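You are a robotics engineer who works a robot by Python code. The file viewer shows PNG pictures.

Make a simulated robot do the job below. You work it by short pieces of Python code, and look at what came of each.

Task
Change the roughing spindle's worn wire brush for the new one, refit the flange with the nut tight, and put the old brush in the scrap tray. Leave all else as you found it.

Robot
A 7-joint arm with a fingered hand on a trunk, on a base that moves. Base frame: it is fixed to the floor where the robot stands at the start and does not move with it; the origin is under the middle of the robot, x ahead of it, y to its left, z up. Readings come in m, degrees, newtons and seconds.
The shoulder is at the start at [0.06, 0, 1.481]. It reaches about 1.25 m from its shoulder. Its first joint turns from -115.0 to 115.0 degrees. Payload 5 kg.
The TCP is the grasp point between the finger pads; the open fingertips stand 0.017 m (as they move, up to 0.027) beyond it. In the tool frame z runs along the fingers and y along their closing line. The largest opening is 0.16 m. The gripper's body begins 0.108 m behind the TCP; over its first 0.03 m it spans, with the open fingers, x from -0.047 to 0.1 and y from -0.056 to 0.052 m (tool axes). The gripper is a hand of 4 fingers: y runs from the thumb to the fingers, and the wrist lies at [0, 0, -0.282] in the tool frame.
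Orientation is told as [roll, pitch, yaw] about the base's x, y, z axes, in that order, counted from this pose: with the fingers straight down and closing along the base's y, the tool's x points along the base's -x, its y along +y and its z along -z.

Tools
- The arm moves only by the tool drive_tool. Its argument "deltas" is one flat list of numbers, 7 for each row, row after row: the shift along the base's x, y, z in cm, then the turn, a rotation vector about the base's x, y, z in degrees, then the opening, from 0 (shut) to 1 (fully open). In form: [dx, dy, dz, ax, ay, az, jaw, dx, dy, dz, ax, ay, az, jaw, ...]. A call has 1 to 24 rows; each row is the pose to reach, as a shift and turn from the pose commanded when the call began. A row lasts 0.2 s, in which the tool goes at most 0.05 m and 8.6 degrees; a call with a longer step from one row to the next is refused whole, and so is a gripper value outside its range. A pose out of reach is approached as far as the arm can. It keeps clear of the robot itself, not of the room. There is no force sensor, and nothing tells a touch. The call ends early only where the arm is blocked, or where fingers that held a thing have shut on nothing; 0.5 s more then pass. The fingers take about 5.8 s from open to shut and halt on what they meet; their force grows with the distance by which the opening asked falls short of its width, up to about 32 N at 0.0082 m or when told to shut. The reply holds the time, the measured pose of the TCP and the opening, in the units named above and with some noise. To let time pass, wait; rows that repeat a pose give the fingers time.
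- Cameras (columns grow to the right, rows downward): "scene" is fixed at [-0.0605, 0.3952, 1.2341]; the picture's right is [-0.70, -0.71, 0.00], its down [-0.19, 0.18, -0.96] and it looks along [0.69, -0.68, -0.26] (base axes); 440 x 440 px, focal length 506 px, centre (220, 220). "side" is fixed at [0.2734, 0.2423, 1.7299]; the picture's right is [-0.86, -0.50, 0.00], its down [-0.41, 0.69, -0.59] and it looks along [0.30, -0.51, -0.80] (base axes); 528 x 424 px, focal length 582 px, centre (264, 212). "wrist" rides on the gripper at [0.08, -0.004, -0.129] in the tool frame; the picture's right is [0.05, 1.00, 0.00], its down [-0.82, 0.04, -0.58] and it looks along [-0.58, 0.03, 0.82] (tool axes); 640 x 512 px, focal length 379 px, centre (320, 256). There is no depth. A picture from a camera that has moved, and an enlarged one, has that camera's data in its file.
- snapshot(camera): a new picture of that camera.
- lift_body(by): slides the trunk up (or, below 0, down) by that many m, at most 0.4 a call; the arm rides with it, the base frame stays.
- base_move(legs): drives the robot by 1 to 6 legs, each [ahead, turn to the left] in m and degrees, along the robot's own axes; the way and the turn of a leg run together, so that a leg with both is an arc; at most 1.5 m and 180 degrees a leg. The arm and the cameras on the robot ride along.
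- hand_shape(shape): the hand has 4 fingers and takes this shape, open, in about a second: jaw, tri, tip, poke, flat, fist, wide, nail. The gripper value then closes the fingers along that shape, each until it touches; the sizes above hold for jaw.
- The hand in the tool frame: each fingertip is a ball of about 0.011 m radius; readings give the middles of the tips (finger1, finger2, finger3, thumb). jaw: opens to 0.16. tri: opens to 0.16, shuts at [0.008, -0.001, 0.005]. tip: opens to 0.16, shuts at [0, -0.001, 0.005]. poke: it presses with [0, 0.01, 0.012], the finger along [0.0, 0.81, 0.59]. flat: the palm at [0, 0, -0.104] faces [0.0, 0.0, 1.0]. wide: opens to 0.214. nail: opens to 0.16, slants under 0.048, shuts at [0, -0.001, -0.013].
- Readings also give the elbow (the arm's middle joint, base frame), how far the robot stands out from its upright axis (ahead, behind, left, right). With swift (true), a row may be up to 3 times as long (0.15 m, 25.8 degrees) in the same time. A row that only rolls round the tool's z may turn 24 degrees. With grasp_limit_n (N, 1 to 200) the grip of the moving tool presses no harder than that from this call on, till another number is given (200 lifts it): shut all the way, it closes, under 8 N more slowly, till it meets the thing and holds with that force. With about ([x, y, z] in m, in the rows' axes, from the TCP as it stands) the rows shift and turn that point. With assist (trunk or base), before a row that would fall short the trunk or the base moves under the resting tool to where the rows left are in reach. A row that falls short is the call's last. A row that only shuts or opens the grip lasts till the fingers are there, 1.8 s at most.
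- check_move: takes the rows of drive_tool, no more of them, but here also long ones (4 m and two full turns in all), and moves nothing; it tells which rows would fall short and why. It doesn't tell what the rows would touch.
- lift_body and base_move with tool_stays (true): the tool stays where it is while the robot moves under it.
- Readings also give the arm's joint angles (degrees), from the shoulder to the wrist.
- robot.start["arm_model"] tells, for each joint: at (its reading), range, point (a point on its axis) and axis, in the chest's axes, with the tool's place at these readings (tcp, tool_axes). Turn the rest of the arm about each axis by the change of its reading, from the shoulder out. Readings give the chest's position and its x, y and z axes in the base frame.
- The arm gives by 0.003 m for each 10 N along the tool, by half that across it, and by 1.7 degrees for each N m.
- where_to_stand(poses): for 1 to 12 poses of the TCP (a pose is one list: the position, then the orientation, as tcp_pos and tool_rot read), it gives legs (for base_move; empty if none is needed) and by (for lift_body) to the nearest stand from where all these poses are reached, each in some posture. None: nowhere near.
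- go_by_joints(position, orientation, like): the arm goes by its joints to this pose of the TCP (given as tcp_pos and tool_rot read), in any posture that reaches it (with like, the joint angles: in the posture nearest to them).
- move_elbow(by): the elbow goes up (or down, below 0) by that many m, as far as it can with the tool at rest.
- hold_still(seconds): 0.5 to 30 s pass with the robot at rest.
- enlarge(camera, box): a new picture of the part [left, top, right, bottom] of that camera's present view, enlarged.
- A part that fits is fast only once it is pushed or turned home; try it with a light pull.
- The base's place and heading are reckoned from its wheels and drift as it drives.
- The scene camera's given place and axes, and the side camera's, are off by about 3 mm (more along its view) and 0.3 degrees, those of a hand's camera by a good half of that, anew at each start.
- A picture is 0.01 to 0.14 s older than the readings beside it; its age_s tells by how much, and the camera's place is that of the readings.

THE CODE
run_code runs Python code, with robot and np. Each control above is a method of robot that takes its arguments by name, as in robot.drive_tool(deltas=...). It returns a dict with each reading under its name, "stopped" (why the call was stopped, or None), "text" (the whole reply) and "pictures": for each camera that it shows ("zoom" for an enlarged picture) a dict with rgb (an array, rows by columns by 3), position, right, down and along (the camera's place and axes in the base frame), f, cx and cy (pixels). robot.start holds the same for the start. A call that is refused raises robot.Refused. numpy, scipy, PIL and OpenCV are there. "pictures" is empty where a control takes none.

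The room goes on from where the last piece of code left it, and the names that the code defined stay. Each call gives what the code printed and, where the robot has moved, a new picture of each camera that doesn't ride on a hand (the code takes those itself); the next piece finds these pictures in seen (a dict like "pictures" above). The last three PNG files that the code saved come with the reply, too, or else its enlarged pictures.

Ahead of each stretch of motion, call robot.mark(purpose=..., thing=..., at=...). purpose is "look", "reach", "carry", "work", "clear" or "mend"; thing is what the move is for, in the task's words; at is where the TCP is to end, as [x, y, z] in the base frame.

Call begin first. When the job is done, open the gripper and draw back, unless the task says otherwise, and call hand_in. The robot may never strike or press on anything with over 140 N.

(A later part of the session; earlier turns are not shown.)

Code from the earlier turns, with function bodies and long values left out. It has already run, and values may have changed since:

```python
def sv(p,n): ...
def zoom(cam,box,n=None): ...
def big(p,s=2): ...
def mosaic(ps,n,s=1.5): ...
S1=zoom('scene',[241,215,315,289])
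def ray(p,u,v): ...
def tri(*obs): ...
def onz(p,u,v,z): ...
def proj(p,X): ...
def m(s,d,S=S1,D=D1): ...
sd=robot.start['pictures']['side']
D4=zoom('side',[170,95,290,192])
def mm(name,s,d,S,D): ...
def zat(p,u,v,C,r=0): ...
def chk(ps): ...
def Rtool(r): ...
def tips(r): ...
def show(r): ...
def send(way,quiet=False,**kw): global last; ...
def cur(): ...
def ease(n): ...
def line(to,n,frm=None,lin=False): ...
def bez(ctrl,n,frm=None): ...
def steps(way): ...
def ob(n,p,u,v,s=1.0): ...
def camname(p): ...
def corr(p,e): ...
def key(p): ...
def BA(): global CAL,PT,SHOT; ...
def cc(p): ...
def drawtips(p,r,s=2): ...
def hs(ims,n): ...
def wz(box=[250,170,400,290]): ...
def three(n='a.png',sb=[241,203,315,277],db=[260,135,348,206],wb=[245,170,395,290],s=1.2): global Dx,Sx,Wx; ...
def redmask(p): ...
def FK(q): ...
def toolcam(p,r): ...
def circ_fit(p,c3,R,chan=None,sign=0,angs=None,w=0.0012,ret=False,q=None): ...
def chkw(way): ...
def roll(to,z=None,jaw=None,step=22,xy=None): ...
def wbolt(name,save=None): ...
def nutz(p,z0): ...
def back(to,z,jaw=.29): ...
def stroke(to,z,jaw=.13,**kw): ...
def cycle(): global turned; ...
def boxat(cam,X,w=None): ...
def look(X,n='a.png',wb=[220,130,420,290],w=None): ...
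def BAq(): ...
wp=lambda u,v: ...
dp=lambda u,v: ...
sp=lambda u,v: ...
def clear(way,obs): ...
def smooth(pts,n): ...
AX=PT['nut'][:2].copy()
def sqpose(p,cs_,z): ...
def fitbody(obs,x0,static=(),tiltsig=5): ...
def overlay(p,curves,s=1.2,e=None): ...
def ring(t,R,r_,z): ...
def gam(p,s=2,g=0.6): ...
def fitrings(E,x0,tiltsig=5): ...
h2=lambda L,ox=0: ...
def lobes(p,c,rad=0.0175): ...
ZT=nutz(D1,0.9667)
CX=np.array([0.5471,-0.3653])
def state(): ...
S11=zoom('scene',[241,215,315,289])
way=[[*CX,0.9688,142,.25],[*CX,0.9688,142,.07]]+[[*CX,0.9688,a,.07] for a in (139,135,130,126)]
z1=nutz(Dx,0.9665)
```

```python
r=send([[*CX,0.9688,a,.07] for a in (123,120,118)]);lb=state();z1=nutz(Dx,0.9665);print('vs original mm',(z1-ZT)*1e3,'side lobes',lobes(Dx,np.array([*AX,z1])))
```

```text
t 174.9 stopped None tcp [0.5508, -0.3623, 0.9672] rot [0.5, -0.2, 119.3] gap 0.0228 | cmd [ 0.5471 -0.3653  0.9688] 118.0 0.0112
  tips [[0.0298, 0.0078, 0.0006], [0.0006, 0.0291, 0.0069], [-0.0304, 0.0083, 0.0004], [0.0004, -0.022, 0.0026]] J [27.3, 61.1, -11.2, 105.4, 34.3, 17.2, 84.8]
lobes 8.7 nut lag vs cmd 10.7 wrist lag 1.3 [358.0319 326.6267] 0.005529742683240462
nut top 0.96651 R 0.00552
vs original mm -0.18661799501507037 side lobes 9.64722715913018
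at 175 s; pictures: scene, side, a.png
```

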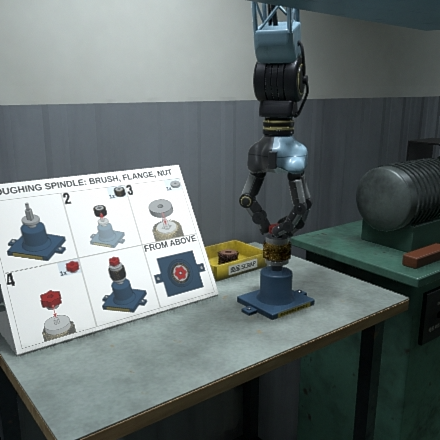

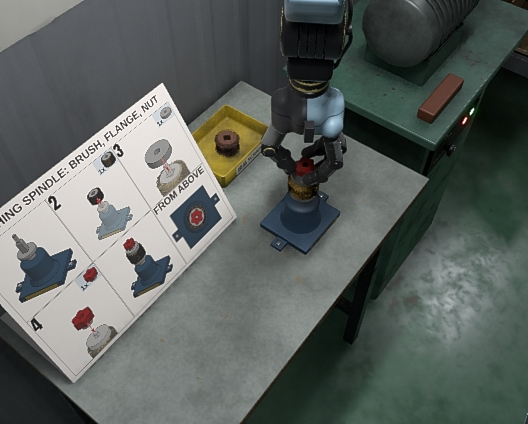

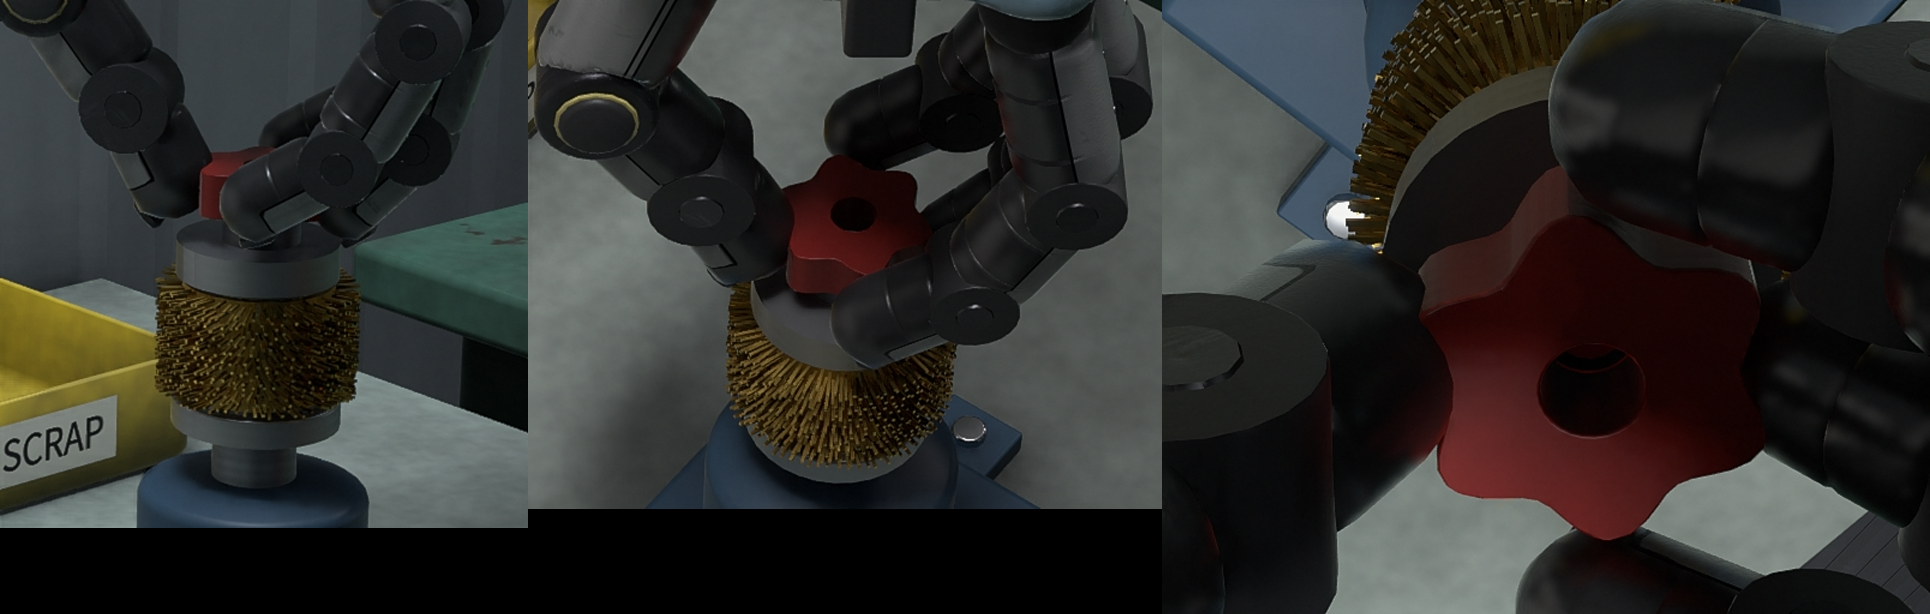

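```python
robot.mark(purpose='clear',thing='nut',at=[0.50,-0.39,1.11])
r=send([[*CX,0.9688,118,.30]])
way=bez([[*CX,1.03,118,.42],[.53,-.375,1.09,118,.55],[.50,-.39,1.11,118,.62]],10)
assert chkw(way)
r=send(way)
SE=zoom('scene',[241,215,315,289]);DE=zoom('side',[260,148,348,219]);mosaic([SE,DE],'a.png',2)
z1=nutz(DE,0.9665);print('vs original mm',(z1-ZT)*1e3,'lobes',lobes(DE,np.array([*AX,z1])))
e1=robot.snapshot(camera='side')['pictures']['side'];hs([big(sd,1.8),big(e1,1.8)],'b.png')
mosaic([D4,zoom('side',[170,95,290,192])],'c.png',1.5)
```

```text
t 176.6 stopped None tcp [0.5475, -0.366, 0.9673] rot [0.3, -0.1, 118.2] gap 0.0474 | cmd [ 0.5471 -0.3653  0.9688] 118.0 0.048
  tips [[0.0298, 0.0342, 0.0053], [0.0004, 0.0346, 0.0067], [-0.0296, 0.0341, 0.006], [-0.0001, -0.0365, 0.0041]] J [27.6, 61.0, -11.2, 105.5, 34.7, 17.2, 85.1]
every row is in reach
t 179.1 stopped None tcp [0.5006, -0.3909, 1.1093] rot [0.0, 0.0, 118.2] gap 0.0943 | cmd [ 0.5  -0.39  1.11] 118.0 0.0992
  tips [[0.0307, 0.0578, 0.0056], [0.0, 0.0577, 0.0066], [-0.0302, 0.058, 0.0062], [-0.0002, -0.0602, 0.0047]] J [27.9, 45.5, -16.8, 114.4, 29.9, 24.3, 84.3]
nut top 0.96663 R 0.0055
vs original mm -0.06298883889954698 lobes 10.937631596908526
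at 179 s; pictures: scene, side, a.png, b.png, c.png
```

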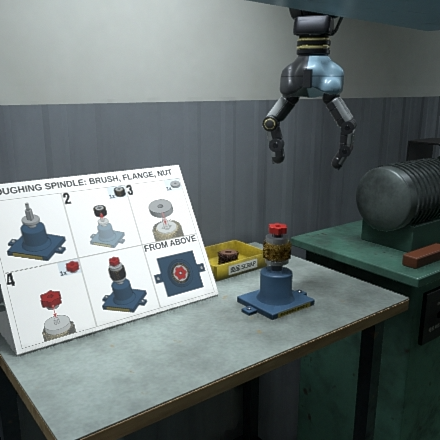

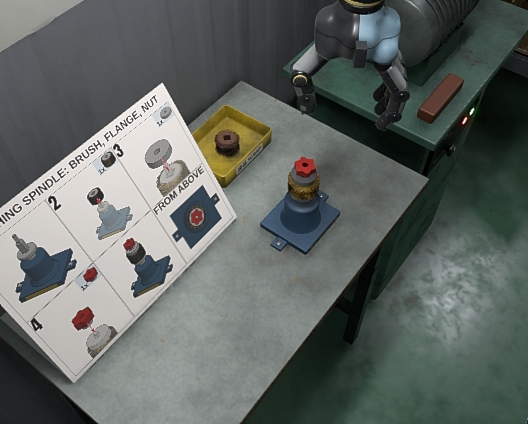

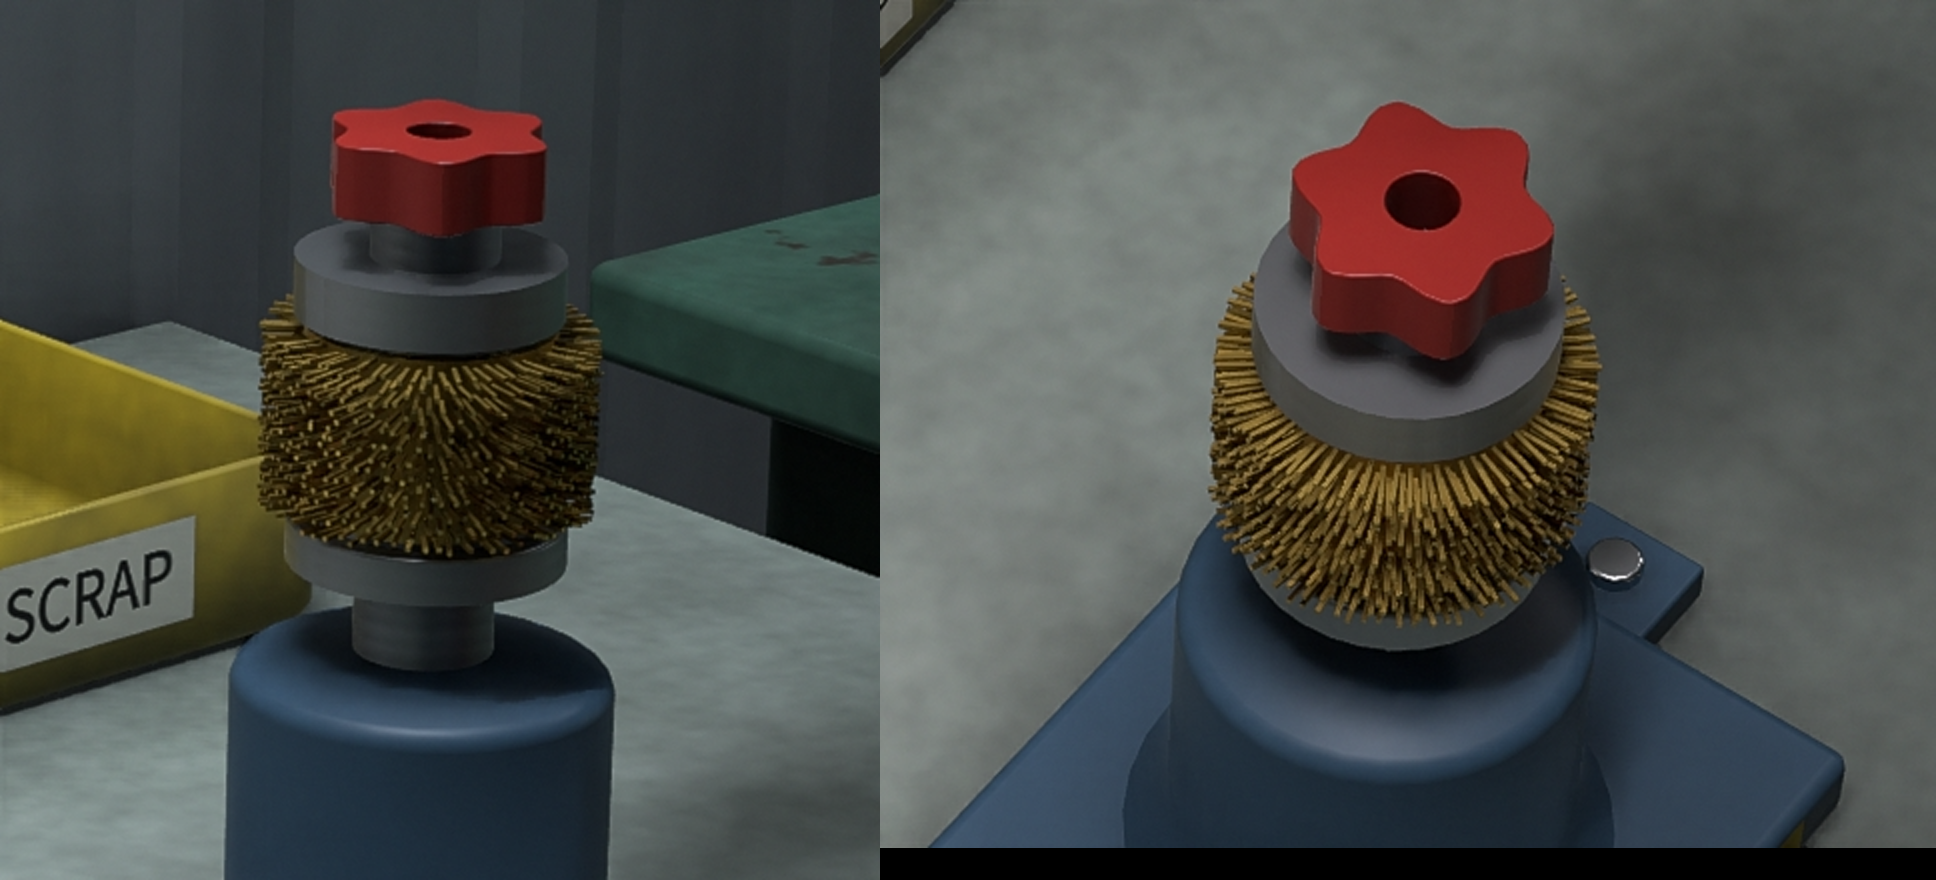

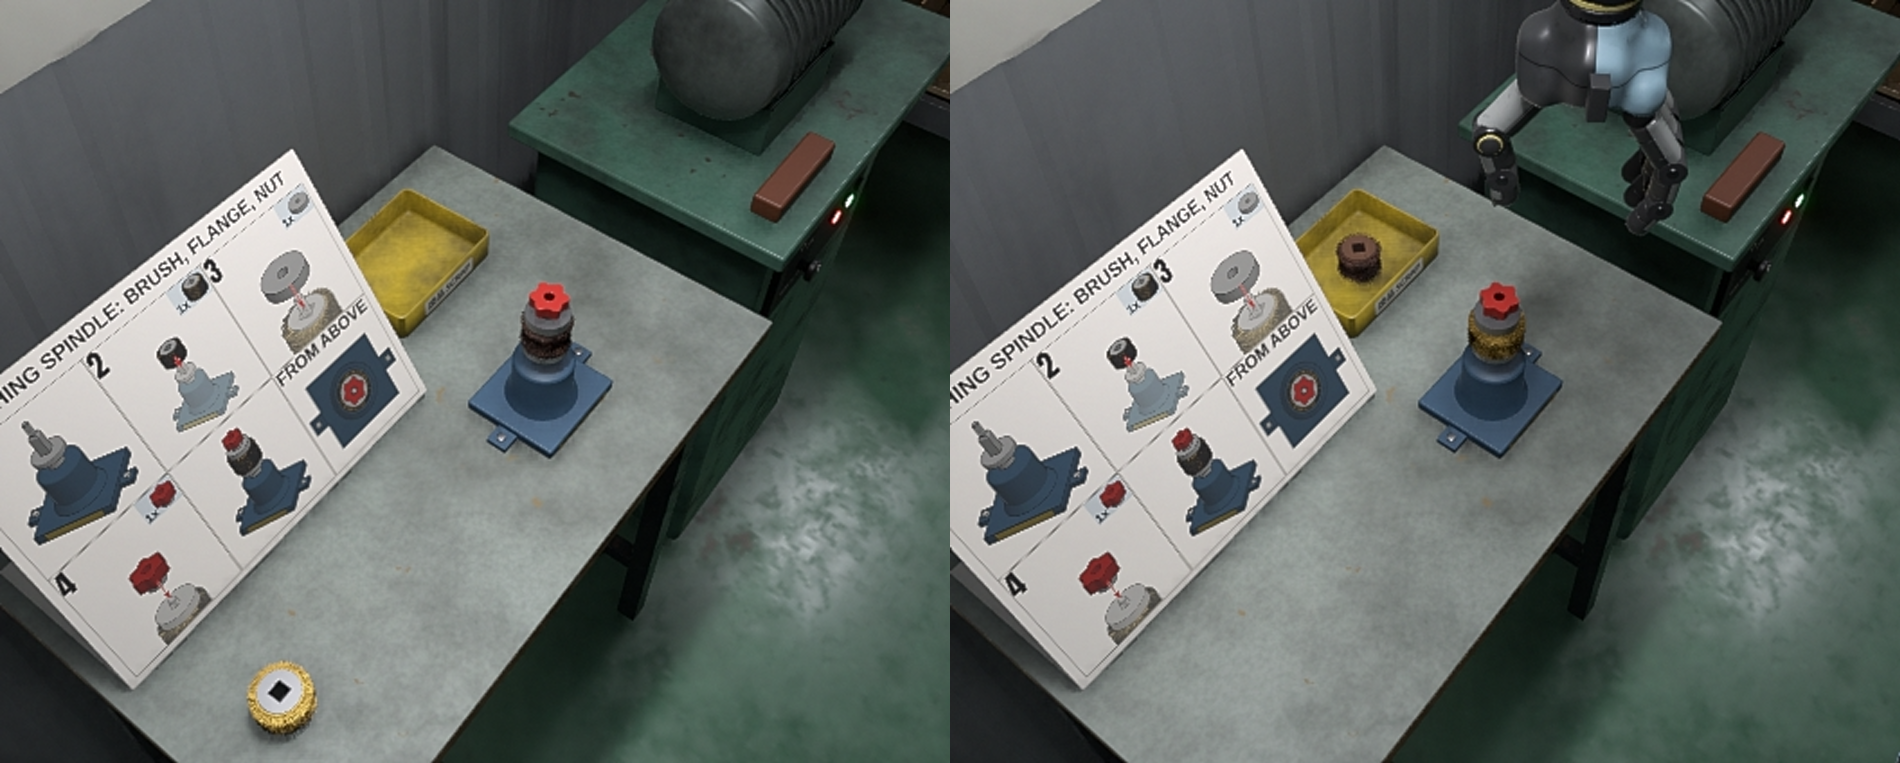

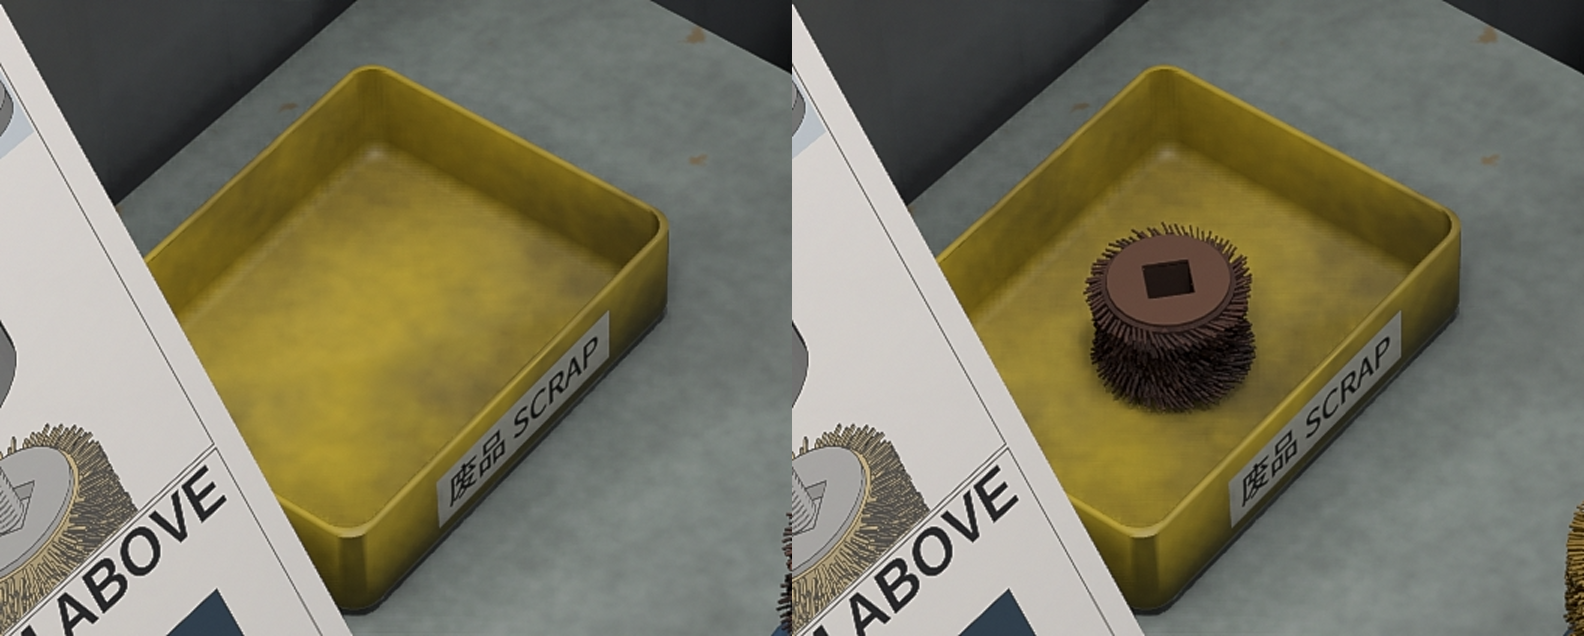

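Request:
hand_in()

```text
Handed in.
```

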